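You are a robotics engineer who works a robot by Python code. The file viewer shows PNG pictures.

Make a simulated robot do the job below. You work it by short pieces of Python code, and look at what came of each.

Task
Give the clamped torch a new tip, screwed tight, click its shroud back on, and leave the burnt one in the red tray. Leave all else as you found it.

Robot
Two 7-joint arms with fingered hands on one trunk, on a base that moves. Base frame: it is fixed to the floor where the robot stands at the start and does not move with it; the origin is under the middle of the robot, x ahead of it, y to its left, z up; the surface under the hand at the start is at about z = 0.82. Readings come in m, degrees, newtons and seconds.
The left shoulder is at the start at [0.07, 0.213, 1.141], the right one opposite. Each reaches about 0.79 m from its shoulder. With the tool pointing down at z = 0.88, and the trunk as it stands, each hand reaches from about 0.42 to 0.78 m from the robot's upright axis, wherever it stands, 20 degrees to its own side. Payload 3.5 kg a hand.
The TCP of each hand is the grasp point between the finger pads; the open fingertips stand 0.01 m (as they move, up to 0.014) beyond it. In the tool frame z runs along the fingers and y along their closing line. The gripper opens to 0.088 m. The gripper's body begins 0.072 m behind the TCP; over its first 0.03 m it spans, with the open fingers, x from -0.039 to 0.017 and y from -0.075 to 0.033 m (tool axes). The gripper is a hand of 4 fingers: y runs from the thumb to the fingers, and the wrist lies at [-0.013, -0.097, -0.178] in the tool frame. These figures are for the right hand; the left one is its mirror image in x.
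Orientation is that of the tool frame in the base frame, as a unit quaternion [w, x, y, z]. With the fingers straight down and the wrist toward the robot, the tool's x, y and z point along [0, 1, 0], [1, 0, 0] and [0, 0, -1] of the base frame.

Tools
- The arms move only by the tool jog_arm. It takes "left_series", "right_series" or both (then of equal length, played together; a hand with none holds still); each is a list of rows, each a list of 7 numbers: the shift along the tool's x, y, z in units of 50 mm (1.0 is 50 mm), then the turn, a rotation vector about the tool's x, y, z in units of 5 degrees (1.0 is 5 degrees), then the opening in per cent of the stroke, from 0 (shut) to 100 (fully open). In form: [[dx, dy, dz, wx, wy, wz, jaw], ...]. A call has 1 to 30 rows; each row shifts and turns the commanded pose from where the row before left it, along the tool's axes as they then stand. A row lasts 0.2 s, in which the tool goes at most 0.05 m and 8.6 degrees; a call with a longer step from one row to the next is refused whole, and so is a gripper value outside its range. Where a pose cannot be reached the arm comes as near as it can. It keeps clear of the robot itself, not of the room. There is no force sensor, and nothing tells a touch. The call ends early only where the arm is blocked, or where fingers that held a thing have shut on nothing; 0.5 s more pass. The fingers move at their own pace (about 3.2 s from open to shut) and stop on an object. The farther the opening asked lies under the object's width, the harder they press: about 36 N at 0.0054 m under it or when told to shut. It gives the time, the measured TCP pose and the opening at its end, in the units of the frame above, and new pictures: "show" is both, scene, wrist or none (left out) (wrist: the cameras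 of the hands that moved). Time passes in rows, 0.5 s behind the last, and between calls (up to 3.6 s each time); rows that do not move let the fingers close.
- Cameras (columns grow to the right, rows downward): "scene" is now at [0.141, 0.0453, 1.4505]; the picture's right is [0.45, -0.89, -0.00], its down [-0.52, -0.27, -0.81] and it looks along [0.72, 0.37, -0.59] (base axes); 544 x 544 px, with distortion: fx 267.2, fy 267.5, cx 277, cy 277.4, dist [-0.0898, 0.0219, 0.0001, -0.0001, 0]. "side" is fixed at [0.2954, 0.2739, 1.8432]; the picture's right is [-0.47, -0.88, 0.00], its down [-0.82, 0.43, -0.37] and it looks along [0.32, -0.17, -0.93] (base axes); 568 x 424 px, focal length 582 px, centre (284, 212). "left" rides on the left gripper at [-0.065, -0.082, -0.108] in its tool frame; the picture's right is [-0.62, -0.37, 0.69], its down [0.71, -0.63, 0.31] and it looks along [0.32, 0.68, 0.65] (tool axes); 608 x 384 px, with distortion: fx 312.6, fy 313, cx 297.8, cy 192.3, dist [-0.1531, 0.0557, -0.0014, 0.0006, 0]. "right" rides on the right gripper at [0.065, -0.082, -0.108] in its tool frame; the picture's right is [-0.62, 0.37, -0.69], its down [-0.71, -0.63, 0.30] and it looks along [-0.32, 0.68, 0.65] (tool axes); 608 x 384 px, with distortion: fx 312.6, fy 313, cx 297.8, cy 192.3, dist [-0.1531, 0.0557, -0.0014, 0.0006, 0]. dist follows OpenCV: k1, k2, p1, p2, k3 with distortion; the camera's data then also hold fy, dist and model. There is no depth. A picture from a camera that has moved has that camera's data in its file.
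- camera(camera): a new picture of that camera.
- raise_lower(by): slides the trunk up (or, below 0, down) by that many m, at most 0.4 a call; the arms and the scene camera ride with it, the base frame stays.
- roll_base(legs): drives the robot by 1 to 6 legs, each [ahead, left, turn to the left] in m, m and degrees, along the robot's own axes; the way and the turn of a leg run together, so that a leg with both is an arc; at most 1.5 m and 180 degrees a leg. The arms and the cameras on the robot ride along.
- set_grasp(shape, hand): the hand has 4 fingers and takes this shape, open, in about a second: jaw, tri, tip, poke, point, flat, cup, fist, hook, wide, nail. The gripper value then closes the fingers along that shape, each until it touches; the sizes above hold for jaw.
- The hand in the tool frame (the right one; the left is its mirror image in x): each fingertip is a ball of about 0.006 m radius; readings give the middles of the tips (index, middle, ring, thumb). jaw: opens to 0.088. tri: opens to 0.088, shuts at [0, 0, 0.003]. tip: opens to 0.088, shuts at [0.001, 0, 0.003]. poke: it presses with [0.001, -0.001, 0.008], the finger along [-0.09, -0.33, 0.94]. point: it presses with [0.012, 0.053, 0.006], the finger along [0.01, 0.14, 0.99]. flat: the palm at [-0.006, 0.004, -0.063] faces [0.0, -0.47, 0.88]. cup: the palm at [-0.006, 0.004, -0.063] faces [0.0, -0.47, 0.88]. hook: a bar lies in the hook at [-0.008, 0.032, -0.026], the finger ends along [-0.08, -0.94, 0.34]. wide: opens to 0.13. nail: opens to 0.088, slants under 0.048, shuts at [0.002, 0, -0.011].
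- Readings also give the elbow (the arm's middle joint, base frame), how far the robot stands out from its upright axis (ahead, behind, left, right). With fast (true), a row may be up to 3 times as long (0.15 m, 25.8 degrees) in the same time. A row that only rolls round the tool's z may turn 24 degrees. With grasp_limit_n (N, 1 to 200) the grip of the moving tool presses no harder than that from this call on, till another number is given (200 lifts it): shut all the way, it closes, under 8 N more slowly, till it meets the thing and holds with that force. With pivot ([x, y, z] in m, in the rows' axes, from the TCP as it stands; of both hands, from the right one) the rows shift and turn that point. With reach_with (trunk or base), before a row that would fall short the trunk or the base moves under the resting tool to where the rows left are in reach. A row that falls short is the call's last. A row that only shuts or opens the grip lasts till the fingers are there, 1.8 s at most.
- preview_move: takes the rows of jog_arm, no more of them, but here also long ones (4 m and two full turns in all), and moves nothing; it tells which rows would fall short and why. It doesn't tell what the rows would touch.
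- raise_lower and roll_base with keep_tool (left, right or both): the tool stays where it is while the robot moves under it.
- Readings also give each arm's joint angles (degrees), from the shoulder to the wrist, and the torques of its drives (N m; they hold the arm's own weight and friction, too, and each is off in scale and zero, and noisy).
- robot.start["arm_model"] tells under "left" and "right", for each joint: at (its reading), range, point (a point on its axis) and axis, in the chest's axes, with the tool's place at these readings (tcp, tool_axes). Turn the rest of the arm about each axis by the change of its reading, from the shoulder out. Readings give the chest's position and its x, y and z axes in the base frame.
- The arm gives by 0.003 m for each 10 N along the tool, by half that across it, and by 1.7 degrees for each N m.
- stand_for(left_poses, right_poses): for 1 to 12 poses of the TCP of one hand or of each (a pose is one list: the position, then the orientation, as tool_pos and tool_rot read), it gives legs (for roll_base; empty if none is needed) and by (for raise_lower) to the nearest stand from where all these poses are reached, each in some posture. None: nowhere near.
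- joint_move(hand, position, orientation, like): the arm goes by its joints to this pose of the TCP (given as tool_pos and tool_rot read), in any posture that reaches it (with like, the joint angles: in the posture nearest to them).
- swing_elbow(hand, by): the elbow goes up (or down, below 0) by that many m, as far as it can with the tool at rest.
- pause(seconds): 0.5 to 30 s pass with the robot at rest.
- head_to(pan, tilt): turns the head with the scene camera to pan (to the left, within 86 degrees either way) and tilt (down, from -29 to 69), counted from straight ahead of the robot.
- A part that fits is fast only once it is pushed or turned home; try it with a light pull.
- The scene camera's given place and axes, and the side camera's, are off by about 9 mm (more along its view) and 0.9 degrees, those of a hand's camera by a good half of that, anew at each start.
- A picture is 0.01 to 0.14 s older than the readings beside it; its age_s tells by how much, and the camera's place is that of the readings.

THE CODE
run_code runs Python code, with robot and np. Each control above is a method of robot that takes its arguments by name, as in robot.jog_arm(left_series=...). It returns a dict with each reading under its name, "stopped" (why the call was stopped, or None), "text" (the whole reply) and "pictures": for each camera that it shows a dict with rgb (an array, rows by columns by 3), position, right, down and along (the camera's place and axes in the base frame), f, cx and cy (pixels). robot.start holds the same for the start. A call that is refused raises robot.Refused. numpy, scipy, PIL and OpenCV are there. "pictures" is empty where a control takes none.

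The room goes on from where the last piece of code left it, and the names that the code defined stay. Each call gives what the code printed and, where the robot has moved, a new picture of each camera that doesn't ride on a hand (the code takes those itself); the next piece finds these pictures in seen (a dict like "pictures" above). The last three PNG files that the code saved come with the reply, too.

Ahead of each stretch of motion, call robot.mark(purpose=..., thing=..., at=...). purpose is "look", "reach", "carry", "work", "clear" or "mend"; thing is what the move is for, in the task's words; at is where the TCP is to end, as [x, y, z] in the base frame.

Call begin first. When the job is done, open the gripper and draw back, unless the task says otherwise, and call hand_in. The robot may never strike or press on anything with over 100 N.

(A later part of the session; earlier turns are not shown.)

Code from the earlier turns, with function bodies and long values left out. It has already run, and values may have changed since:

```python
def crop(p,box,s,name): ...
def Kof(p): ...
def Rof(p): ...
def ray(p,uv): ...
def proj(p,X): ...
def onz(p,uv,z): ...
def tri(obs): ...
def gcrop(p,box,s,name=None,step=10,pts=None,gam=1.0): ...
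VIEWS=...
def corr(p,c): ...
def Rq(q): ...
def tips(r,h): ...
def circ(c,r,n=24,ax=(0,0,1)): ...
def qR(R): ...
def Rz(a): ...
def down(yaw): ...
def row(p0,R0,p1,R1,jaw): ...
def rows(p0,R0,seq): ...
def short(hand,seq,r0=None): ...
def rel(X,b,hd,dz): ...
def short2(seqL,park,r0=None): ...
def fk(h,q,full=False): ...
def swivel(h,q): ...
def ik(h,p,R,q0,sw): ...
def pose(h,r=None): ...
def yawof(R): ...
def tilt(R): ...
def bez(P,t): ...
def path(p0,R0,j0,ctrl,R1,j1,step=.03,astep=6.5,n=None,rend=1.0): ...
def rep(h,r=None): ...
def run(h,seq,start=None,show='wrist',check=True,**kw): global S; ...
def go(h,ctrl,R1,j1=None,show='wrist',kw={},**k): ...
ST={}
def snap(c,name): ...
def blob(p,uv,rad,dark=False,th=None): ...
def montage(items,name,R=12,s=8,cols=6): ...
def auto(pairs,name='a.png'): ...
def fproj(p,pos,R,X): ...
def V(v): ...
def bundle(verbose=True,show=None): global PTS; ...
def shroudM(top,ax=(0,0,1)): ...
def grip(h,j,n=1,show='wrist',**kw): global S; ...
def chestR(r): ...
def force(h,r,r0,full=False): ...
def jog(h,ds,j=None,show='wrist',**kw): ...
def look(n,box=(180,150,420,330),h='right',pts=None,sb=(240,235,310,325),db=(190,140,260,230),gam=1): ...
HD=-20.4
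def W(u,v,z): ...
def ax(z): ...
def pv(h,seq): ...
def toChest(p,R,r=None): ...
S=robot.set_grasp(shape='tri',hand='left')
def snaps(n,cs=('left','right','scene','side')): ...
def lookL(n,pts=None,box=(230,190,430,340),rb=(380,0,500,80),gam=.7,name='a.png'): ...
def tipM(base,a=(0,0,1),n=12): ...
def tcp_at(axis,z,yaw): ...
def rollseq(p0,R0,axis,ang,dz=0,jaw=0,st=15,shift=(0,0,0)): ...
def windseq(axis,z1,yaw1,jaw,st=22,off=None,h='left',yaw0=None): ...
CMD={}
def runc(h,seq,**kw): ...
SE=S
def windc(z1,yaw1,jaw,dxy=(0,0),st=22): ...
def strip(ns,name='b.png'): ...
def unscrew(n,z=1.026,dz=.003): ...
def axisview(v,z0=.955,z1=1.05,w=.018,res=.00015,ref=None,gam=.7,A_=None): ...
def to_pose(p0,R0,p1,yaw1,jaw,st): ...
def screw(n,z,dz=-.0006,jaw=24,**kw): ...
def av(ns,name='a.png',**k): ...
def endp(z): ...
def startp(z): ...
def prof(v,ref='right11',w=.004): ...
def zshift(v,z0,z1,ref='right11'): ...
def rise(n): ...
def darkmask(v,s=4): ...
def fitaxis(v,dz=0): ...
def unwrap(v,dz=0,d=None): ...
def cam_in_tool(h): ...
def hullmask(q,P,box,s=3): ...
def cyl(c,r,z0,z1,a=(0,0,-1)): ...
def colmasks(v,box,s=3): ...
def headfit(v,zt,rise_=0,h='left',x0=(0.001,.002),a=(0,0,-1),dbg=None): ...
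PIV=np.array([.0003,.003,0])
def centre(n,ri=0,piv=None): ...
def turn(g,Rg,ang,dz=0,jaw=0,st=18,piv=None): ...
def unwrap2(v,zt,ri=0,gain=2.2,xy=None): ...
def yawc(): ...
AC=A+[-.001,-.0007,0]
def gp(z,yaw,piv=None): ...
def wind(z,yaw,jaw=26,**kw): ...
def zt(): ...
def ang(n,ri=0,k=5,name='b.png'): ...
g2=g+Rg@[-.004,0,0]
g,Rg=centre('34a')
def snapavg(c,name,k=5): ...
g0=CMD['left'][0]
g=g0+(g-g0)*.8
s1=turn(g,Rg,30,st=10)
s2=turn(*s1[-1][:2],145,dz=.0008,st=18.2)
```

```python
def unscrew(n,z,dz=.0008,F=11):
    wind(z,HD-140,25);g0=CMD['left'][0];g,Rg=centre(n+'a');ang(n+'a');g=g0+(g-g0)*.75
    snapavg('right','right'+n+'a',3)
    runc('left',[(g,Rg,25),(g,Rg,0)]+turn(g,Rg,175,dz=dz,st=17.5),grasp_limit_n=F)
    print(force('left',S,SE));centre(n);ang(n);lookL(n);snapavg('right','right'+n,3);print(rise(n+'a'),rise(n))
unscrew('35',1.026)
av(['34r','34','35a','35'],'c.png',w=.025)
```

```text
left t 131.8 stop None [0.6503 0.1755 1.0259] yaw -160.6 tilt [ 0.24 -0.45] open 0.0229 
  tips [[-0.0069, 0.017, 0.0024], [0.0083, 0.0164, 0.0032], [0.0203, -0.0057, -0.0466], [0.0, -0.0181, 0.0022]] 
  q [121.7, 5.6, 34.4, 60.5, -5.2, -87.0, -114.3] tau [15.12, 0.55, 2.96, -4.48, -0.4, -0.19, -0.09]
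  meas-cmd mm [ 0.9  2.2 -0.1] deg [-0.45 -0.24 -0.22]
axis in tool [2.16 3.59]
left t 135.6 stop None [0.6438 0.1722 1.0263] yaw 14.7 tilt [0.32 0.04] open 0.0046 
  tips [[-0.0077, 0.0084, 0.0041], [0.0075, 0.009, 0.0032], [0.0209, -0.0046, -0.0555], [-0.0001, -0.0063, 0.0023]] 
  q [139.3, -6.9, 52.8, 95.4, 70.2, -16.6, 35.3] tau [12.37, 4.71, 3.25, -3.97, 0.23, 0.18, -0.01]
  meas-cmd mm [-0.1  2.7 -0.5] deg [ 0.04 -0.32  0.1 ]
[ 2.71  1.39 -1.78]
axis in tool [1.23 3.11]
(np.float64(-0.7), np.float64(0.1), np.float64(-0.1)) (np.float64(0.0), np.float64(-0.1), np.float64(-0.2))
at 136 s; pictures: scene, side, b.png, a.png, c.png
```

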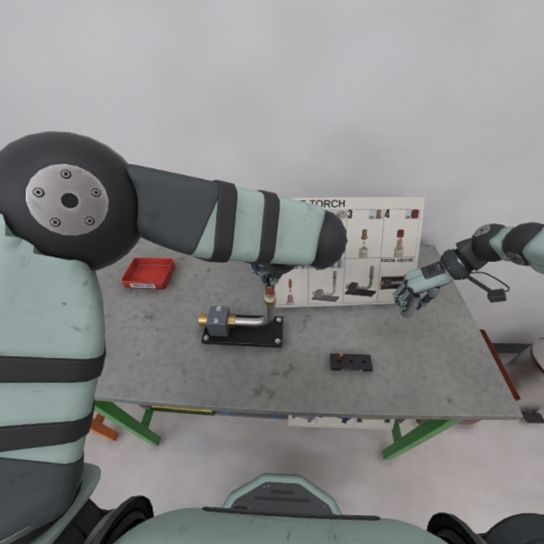

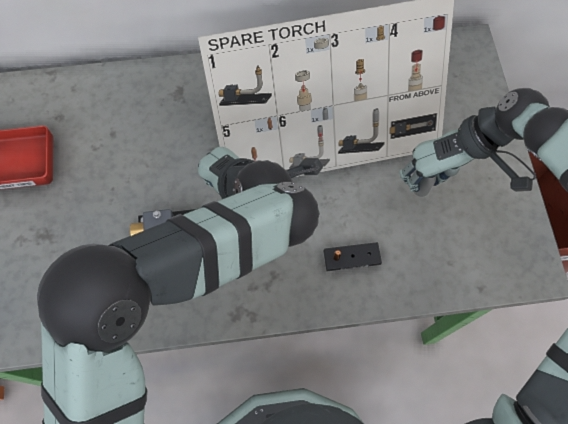

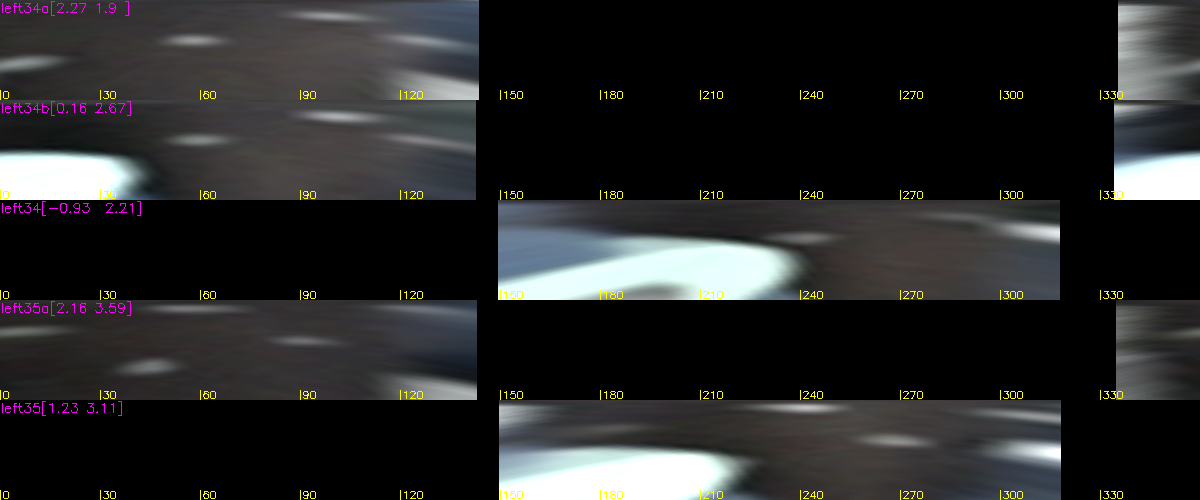

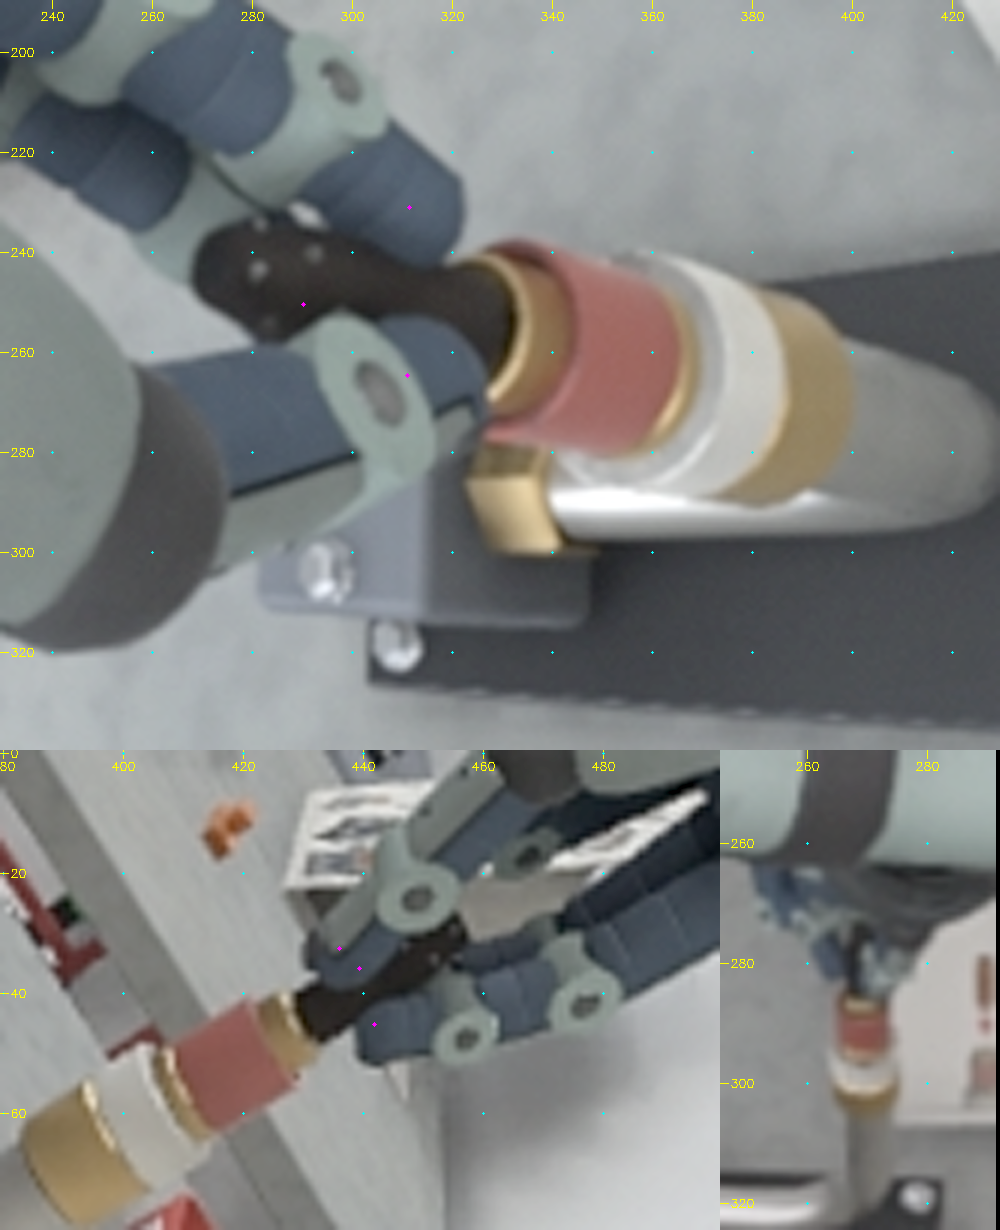

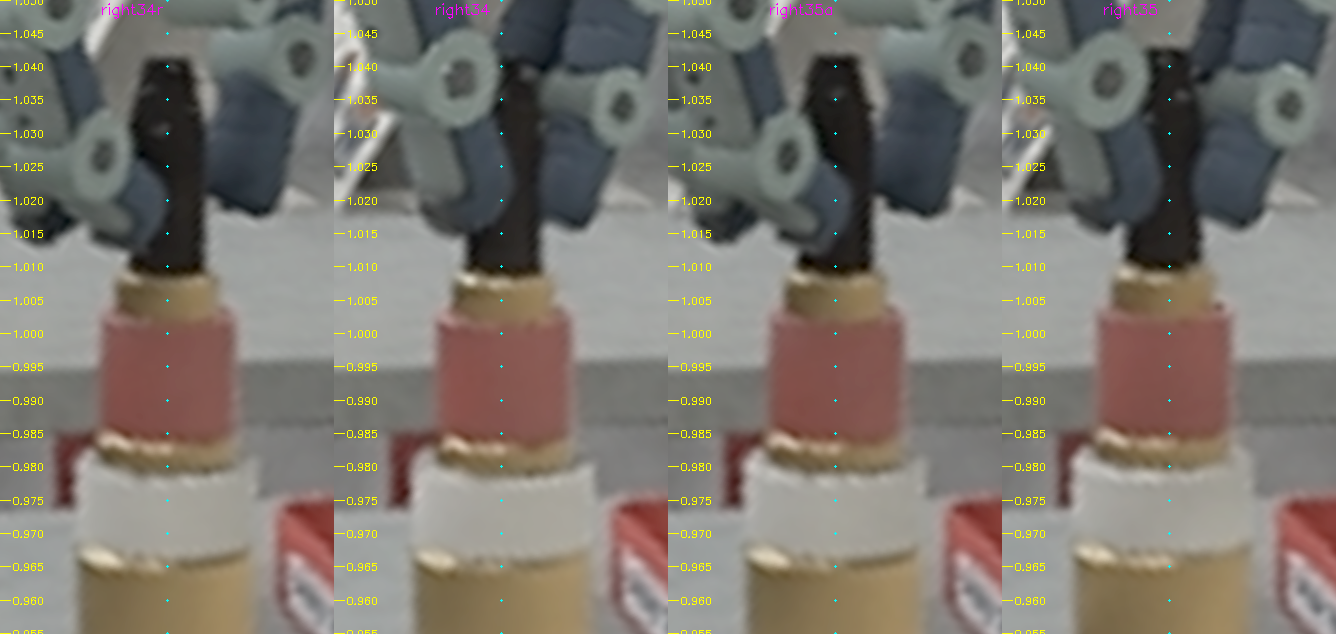

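```python
AC=AC+[.0004,-.0016,0]
unscrew('36',1.0265,dz=.0025,F=12)
av(['34r','35','36a','36'],'c.png',w=.025)
```

```text
left t 139.1 stop None [0.6497 0.1741 1.0265] yaw -160.8 tilt [-0.11 -0.35] open 0.0233 
  tips [[-0.0065, 0.0171, 0.003], [0.0066, 0.0167, 0.0025], [0.021, -0.0062, -0.0461], [0.0004, -0.0169, 0.0017]] 
  q [121.5, 5.4, 34.4, 60.1, -6.4, -87.4, -113.1] tau [16.06, 0.91, 3.21, -4.19, -0.34, -0.05, -0.01]
  meas-cmd mm [-0.1  2.4  0. ] deg [-0.35  0.1  -0.38]
axis in tool [1.61 2.62]
left t 142.9 stop None [0.6437 0.1734 1.0272] yaw 14.5 tilt [-0.2  0.3] open 0.0073 
  tips [[-0.0082, 0.0107, 0.0027], [0.0081, 0.0074, 0.0029], [0.0219, -0.0041, -0.0549], [-0.0001, -0.0066, 0.0022]] 
  q [139.1, -7.0, 52.9, 94.8, 70.4, -17.1, 34.6] tau [14.38, 4.68, 3.68, -6.71, 0.12, 1.63, 0.17]
  meas-cmd mm [-1.1  4.8 -1.8] deg [ 0.3   0.2  -0.06]
[-2.07  5.12 -6.16]
axis in tool [-0.37  3.55]
(np.float64(-1.0), np.float64(0.2), np.float64(-0.3)) (np.float64(-0.5), np.float64(0.0), np.float64(0.0))
at 143 s; pictures: scene, side, b.png, a.png, c.png
```

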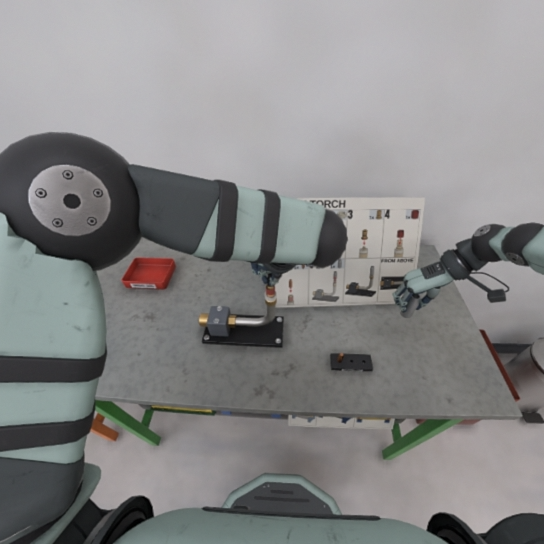

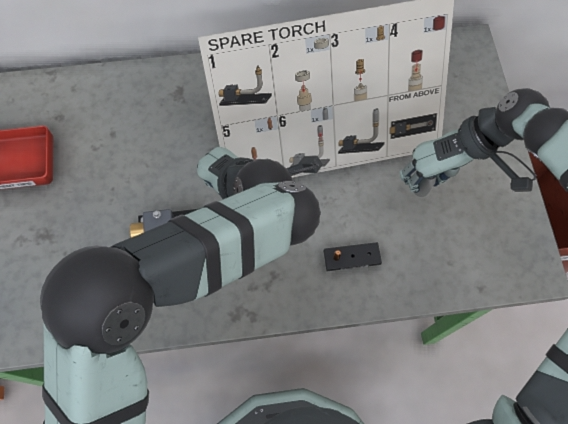

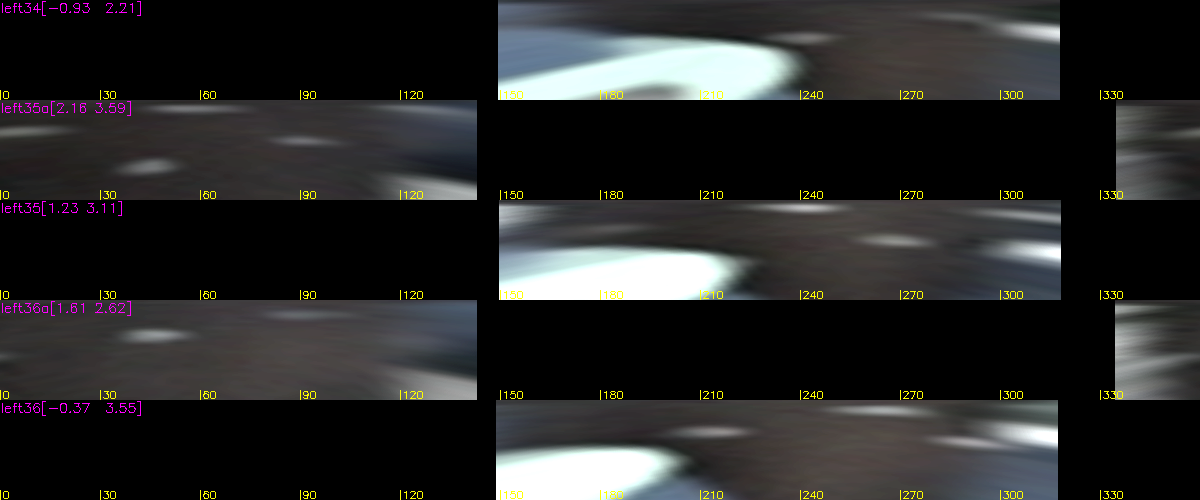

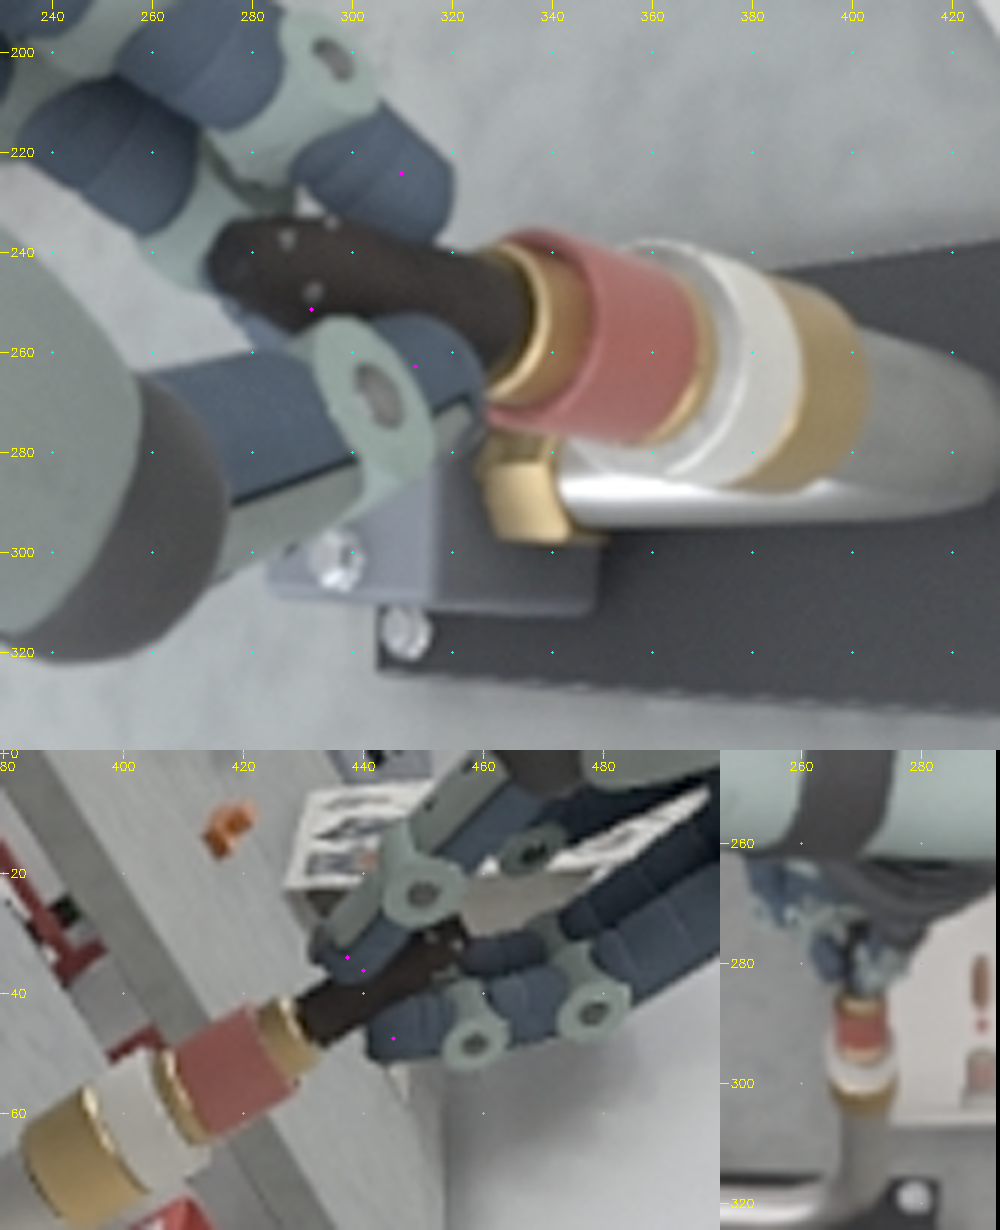

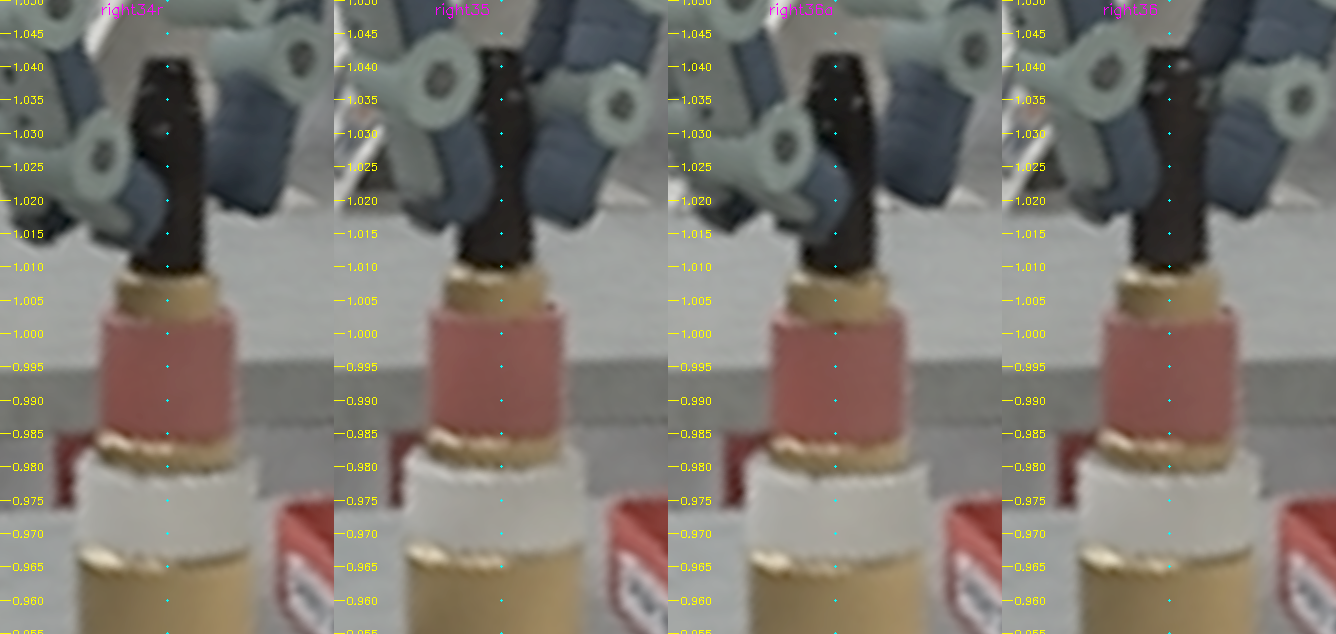

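```python
def turn(g,Rg,ang,dz=0,jaw=0,st=18,piv=None,shift=(0,0,0)):
    piv=PIV if piv is None else piv
    return rollseq(g,Rg,g+Rg@piv,ang,dz=dz,jaw=jaw,st=st,shift=shift)
def unscrew(n,z,dz=.0008,F=11):
    wind(z,HD-140,25);g0=CMD['left'][0];g,Rg=centre(n+'a');ang(n+'a');g=g0+(g-g0)*.75
    runc('left',[(g,Rg,25),(g,Rg,0)]+turn(g,Rg,175,dz=dz,st=17.5,shift=(-.0007,.0019,0)),grasp_limit_n=F)
    f=force('left',S,SE);print(f);centre(n);ang(n);lookL(n);print(rise(n+'a'),rise(n));return f
f=unscrew('37',1.027,dz=.0025,F=12);ns=['34r','37a','37']
if f[2]<-4.5: f=unscrew('38',1.0275,dz=.0025,F=12);ns+=['38']
av(ns,'c.png',w=.025)
```

```text
left t 146.1 stop None [0.65   0.1759 1.0286] yaw -160.9 tilt [ 0.15 -0.39] open 0.0218 
  tips [[-0.0086, 0.0165, 0.0042], [0.0078, 0.0165, 0.0033], [0.021, -0.0059, -0.0465], [-0.0001, -0.018, 0.0018]] 
  q [121.6, 5.4, 34.4, 59.8, -6.5, -87.6, -113.1] tau [15.31, 1.08, 3.57, -4.46, -0.24, -0.08, 0.03]
  meas-cmd mm [0.2 4.2 1.6] deg [-0.39 -0.15 -0.54]
axis in tool [1.5 3.6]
left t 150.0 stop None [0.6451 0.173  1.0282] yaw 14.6 tilt [ 0.22 -0.46] open 0.0035 
  tips [[-0.0064, 0.0076, 0.0034], [0.0076, 0.0074, 0.0022], [0.0206, -0.0042, -0.0545], [0.0001, -0.0081, 0.0024]] 
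  q [139.4, -6.3, 53.3, 95.9, 70.3, -16.3, 35.5] tau [12.64, 4.45, 2.85, -4.02, 1.36, 0.01, -0.08]
  meas-cmd mm [ 1.7  2.7 -1.3] deg [-0.46 -0.22  0.03]
[ 3.59 -2.39 -4.76]
axis in tool [1.26 2.88]
(np.float64(-1.0), np.float64(0.0), np.float64(-0.2)) (np.float64(0.5), np.float64(-1.0), np.float64(0.8))
left t 154.1 stop None [0.6489 0.1732 1.0267] yaw -160.3 tilt [ 0.28 -0.2 ] open 0.0215 
  tips [[-0.007, 0.0167, 0.0032], [0.0069, 0.0175, 0.0027], [0.0207, -0.0061, -0.0476], [0.0, -0.0177, 0.0033]] 
  q [121.6, 5.4, 34.3, 59.9, -7.5, -87.1, -111.7] tau [15.4, 0.67, 3.28, -4.05, -0.35, -0.03, 0.0]
  meas-cmd mm [-0.9  1.5 -0.8] deg [-0.2  -0.28  0.1 ]
axis in tool [-0.08  2.88]
left t 157.7 stop None [0.6429 0.1721 1.0275] yaw 14.5 tilt [-0.07 -0.09] open 0.0032 
  tips [[-0.0083, 0.0092, 0.0044], [0.0079, 0.0079, 0.0018], [0.0209, -0.004, -0.0554], [0.0025, -0.0054, 0.0015]] 
  q [139.8, -6.6, 52.8, 95.9, 69.8, -17.0, 35.4] tau [14.75, 5.05, 2.82, -5.02, 1.3, 0.85, 0.0]
  meas-cmd mm [-0.6  0.5 -2.5] deg [-0.09  0.07 -0.06]
[ 1.11 -0.59 -7.46]
axis in tool [0.04 4.33]
(np.float64(-0.5), np.float64(-0.2), np.float64(-0.2)) (np.float64(0.3), np.float64(-0.6), np.float64(1.1))
at 158 s; pictures: scene, side, b.png, a.png, c.png
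```

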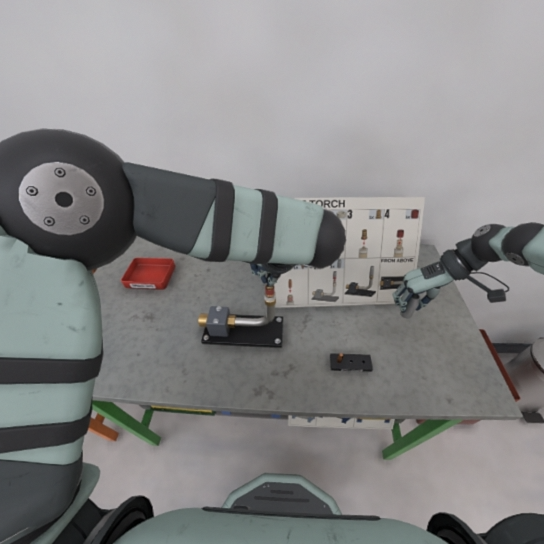

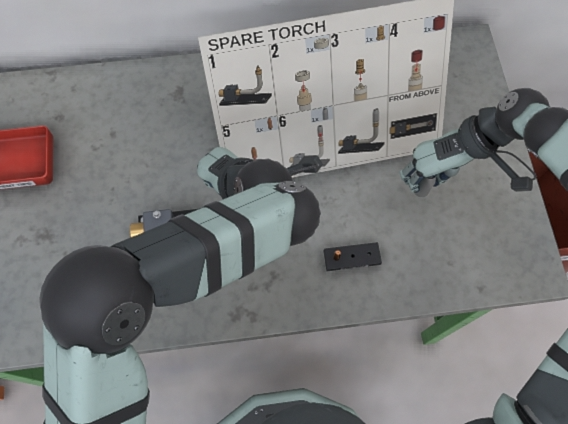

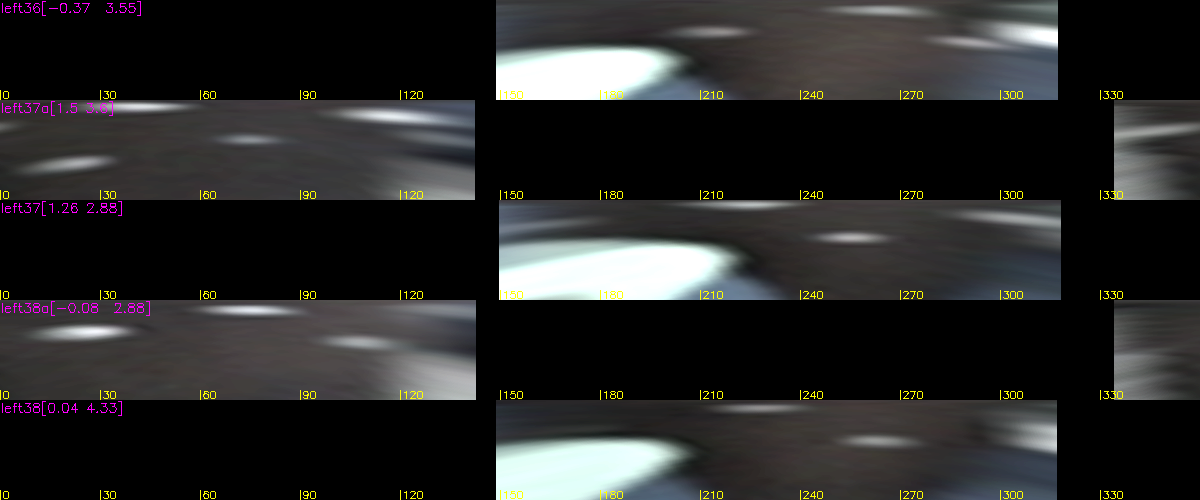

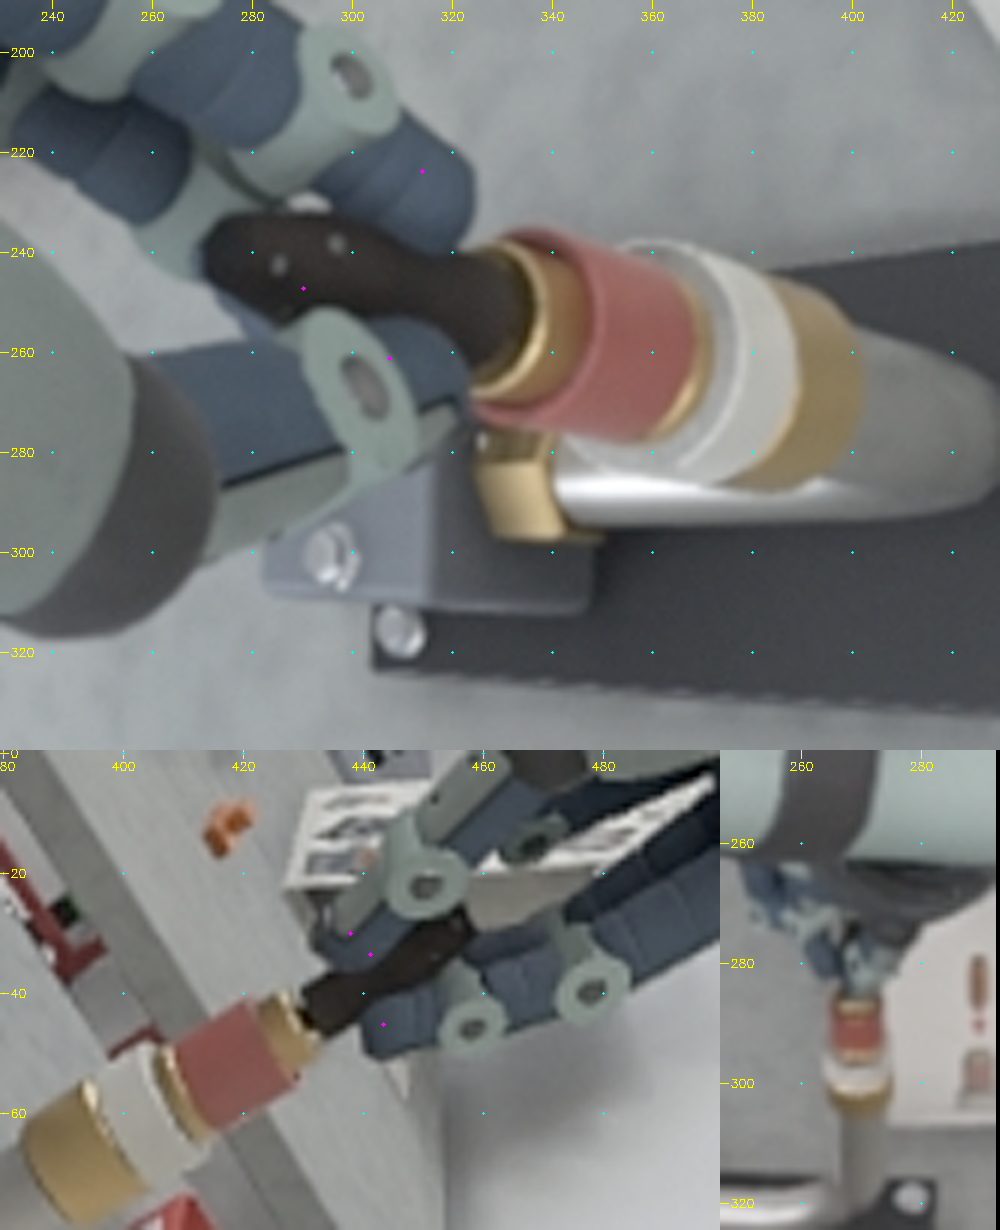

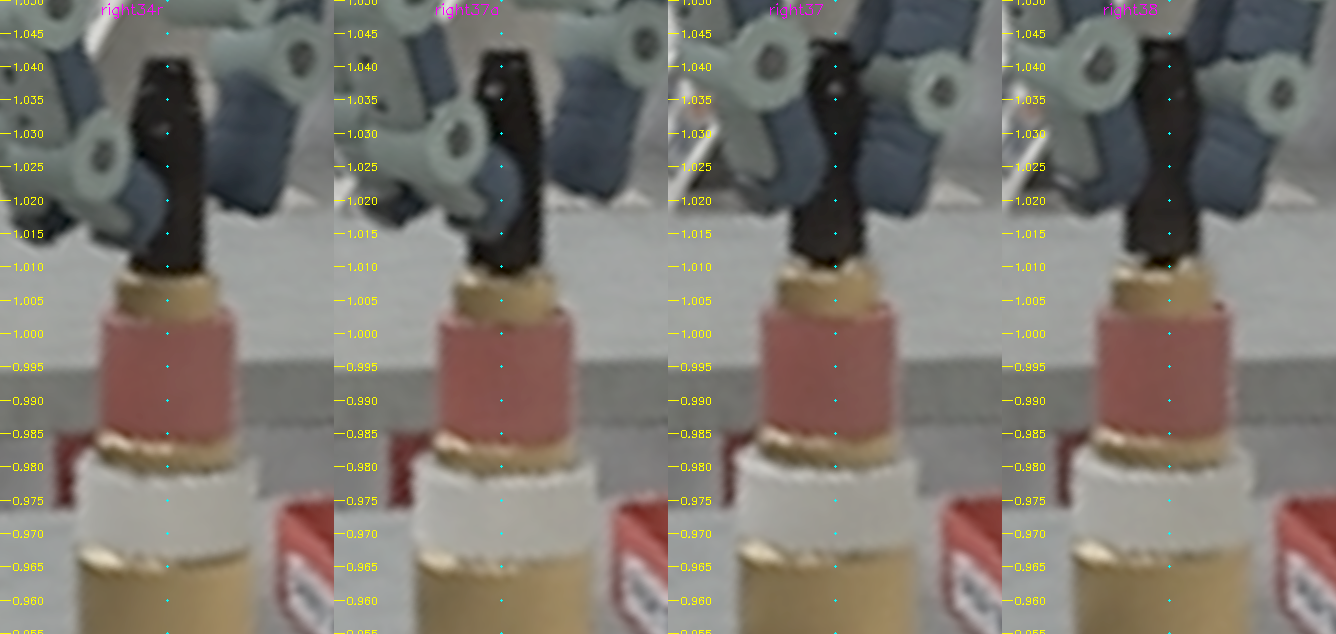

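```python
f=unscrew('39',1.028,dz=.0028,F=12);ns=['34r','39a','39']
if f[2]<-4.5: f=unscrew('40',1.0285,dz=.0028,F=12);ns+=['40']
av(ns,'c.png',w=.025)
```

```text
left t 161.1 stop None [0.6481 0.1746 1.0279] yaw -160.8 tilt [ 0.19 -0.13] open 0.0239 
  tips [[-0.0069, 0.017, 0.0036], [0.0084, 0.0166, 0.0029], [0.0212, -0.0064, -0.0464], [0.0003, -0.0171, 0.002]] 
  q [121.7, 5.2, 34.4, 59.7, -6.7, -87.7, -112.5] tau [15.82, 1.27, 3.41, -4.49, -0.23, -0.05, 0.01]
  meas-cmd mm [-1.7  2.9 -0.1] deg [-0.13 -0.19 -0.38]
axis in tool [0.86 3.  ]
left t 165.1 stop None [0.6431 0.1729 1.0286] yaw 14.7 tilt [ 0.09 -0.07] open 0.0031 
  tips [[-0.0076, 0.0088, 0.0033], [0.0072, 0.0069, 0.0028], [0.0208, -0.0044, -0.0553], [0.0, -0.0072, 0.0021]] 
  q [139.8, -6.7, 52.8, 95.6, 69.9, -17.1, 35.2] tau [13.84, 5.0, 2.62, -4.87, 1.39, 0.65, -0.05]
  meas-cmd mm [-0.6  2.  -2.2] deg [-0.07 -0.09  0.1 ]
[ 1.23 -1.3  -6.31]
axis in tool [0.25 3.29]
(np.float64(-0.8), np.float64(0.0), np.float64(0.7)) (np.float64(-0.3), np.float64(-0.2), np.float64(-0.2))
left t 168.4 stop None [0.6493 0.1726 1.0282] yaw -160.9 tilt [-0.23 -0.12] open 0.0223 
  tips [[-0.0073, 0.0168, 0.0028], [0.0067, 0.0172, 0.0033], [0.0209, -0.0068, -0.0472], [-0.0004, -0.0163, 0.003]] 
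  q [121.4, 5.4, 34.5, 59.5, -8.2, -88.0, -111.3] tau [16.37, 1.69, 3.43, -3.97, -0.23, -0.07, 0.01]
  meas-cmd mm [-0.5  0.9 -0.3] deg [-0.12  0.23 -0.48]
axis in tool [-0.17  2.14]
left t 172.4 stop None [0.6437 0.1728 1.0298] yaw 14.2 tilt [ 0.36 -0.28] open 0.0047 
  tips [[-0.0087, 0.0062, 0.0041], [0.0071, 0.0097, 0.0026], [0.0218, -0.0034, -0.0556], [-0.0003, -0.0069, 0.0011]] 
  q [140.7, -6.9, 52.3, 96.4, 68.9, -17.2, 35.7] tau [13.82, 5.21, 1.81, -4.33, 2.37, 0.14, -0.12]
  meas-cmd mm [-0.3  1.  -1.5] deg [-0.28 -0.36 -0.38]
[ 2.84 -5.44 -7.76]
axis in tool [0.96 3.66]
(np.float64(0.1), np.float64(-0.7), np.float64(-0.5)) (np.float64(0.4), np.float64(-1.2), np.float64(1.0))
at 172 s; pictures: scene, side, b.png, a.png, c.png
```

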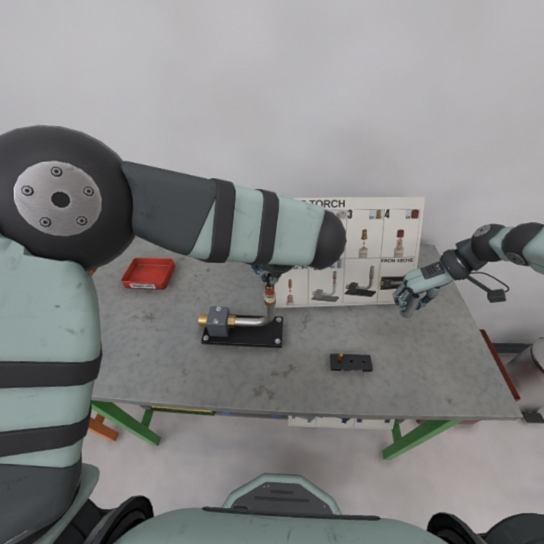

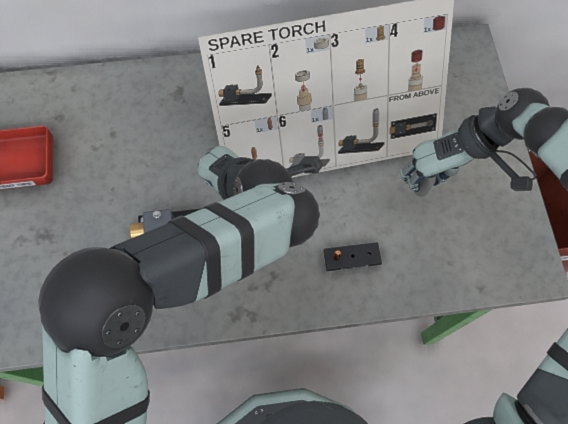

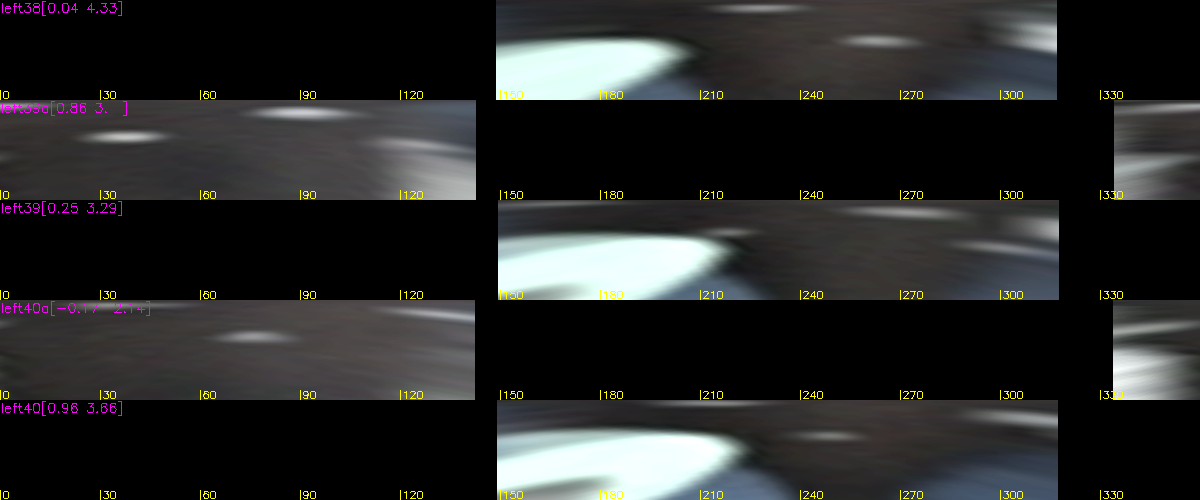

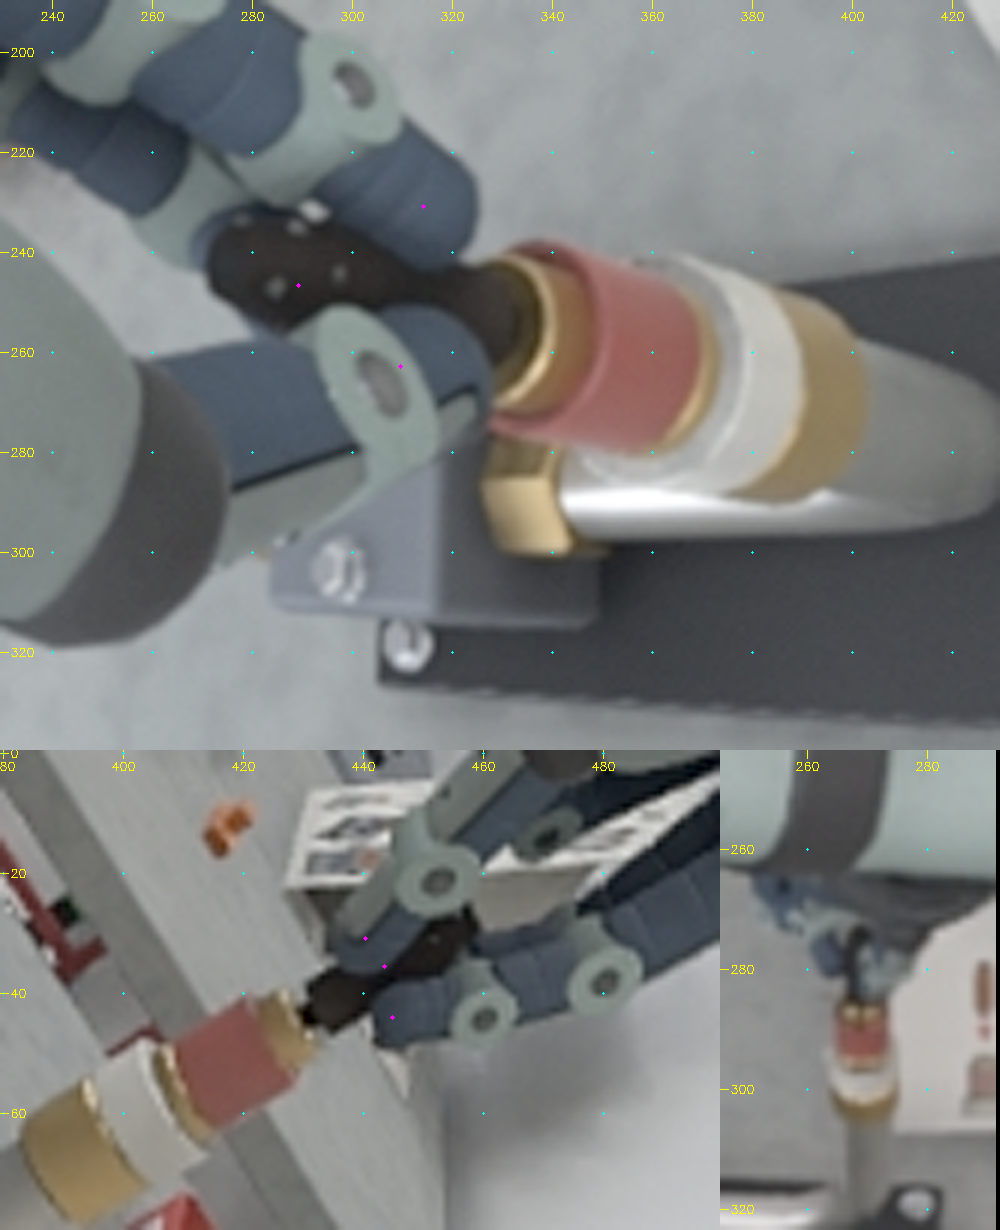

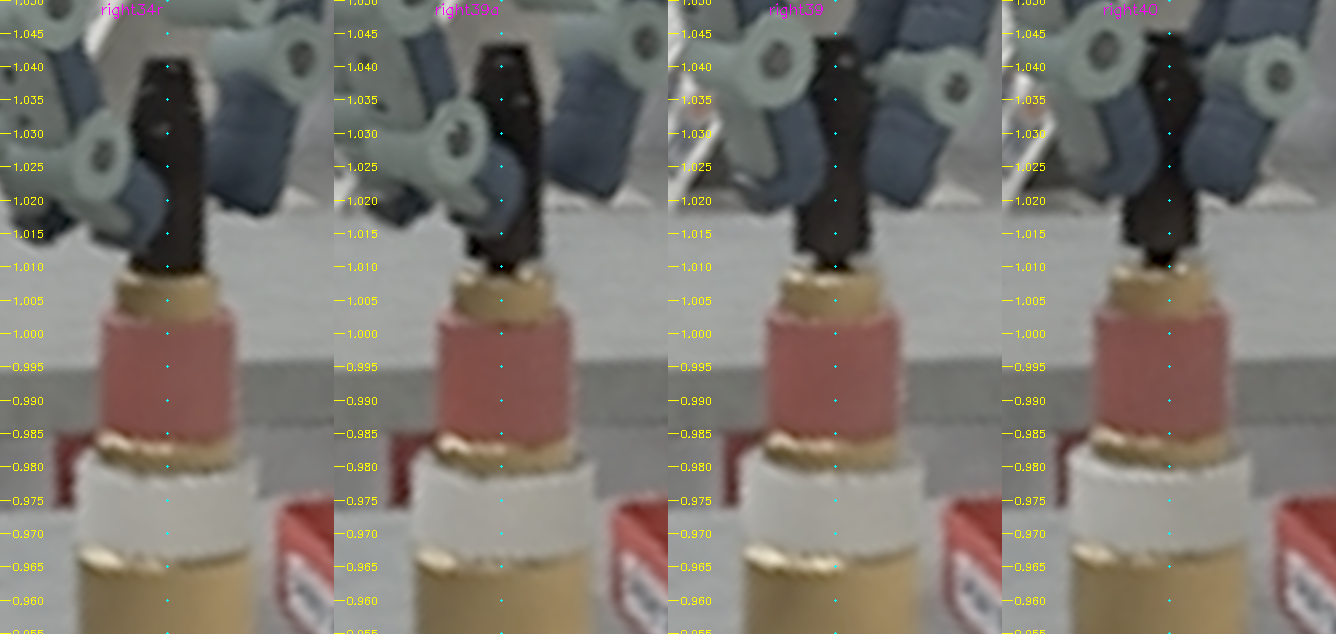

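```python
ENDXY=np.array([.6444,.1701])
def unscrew(n,z,dz=.0008,F=11):
    wind(z,HD-140,25);g0=CMD['left'][0];g,Rg=centre(n+'a');ang(n+'a');g=g0+(g-g0)*.6
    e=turn(g,Rg,175)[-1][0];sh=np.r_[ENDXY-e[:2],0]*.7+.3*np.array([-.0003,.001,0])
    runc('left',[(g,Rg,25),(g,Rg,0)]+turn(g,Rg,175,dz=dz,st=17.5,shift=sh),grasp_limit_n=F)
    f=force('left',S,SE);print(f);centre(n);ang(n);lookL(n);return f
f=unscrew('41',1.029,dz=.0028,F=11);ns=['34r','41a','41']
if f[2]<-5: f=unscrew('42',1.0295,dz=.0028,F=11);ns+=['42']
av(ns,'c.png',w=.025)
```

```text
left t 175.8 stop None [0.6473 0.1741 1.0304] yaw -160.8 tilt [ 0.21 -0.29] open 0.0242 
  tips [[-0.0067, 0.0183, 0.0034], [0.0067, 0.0158, 0.0028], [0.0209, -0.0059, -0.046], [0.0, -0.0174, 0.0023]] 
  q [122.0, 5.6, 34.2, 60.5, -7.9, -87.2, -111.8] tau [16.01, 1.46, 3.26, -4.1, -0.26, -0.05, 0.03]
  meas-cmd mm [-2.5  2.4  1.4] deg [-0.29 -0.21 -0.38]
axis in tool [1.61 2.43]
left t 180.2 stop None [0.6445 0.1745 1.0295] yaw 14.5 tilt [ 0.02 -0.16] open 0.0053 
  tips [[-0.0075, 0.0098, 0.0032], [0.0058, 0.0076, 0.0041], [0.0217, -0.0024, -0.0554], [-0.001, -0.008, 0.0018]] 
  q [139.6, -6.5, 53.1, 95.4, 70.4, -17.0, 34.6] tau [13.47, 4.33, 3.65, -5.37, 0.63, 0.68, 0.07]
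  meas-cmd mm [ 0.1  4.5 -2.3] deg [-0.16 -0.02 -0.06]
[ 1.76  1.64 -5.79]
axis in tool [-1.22  2.89]
left t 183.5 stop None [0.6495 0.1731 1.0293] yaw -160.7 tilt [ 0.44 -0.17] open 0.0245 
  tips [[-0.0076, 0.0176, 0.0032], [0.008, 0.0173, 0.0032], [0.0213, -0.0064, -0.047], [0.0009, -0.0176, 0.0016]] 
  q [122.0, 5.3, 34.4, 59.9, -6.2, -87.6, -113.1] tau [15.54, 1.61, 3.63, -4.35, -0.25, -0.17, 0.01]
  meas-cmd mm [-0.3  1.4 -0.2] deg [-0.17 -0.44 -0.32]
axis in tool [-0.08  3.92]
left t 187.9 stop None [0.6432 0.1728 1.033 ] yaw 14.6 tilt [ 0.18 -0.14] open 0.0056 
  tips [[-0.0076, 0.0078, 0.0044], [0.0078, 0.0094, 0.0026], [0.0209, -0.0036, -0.0555], [-0.0002, -0.0067, 0.002]] 
  q [139.9, -6.8, 53.0, 95.2, 70.3, -17.2, 34.7] tau [11.69, 3.8, 2.36, -4.2, 0.5, 0.47, -0.07]
  meas-cmd mm [-0.9  2.6  0.7] deg [-0.14 -0.18  0.03]
[ 0.07  0.86 -0.17]
axis in tool [-0.11  3.39]
at 188 s; pictures: scene, side, b.png, a.png, c.png
```

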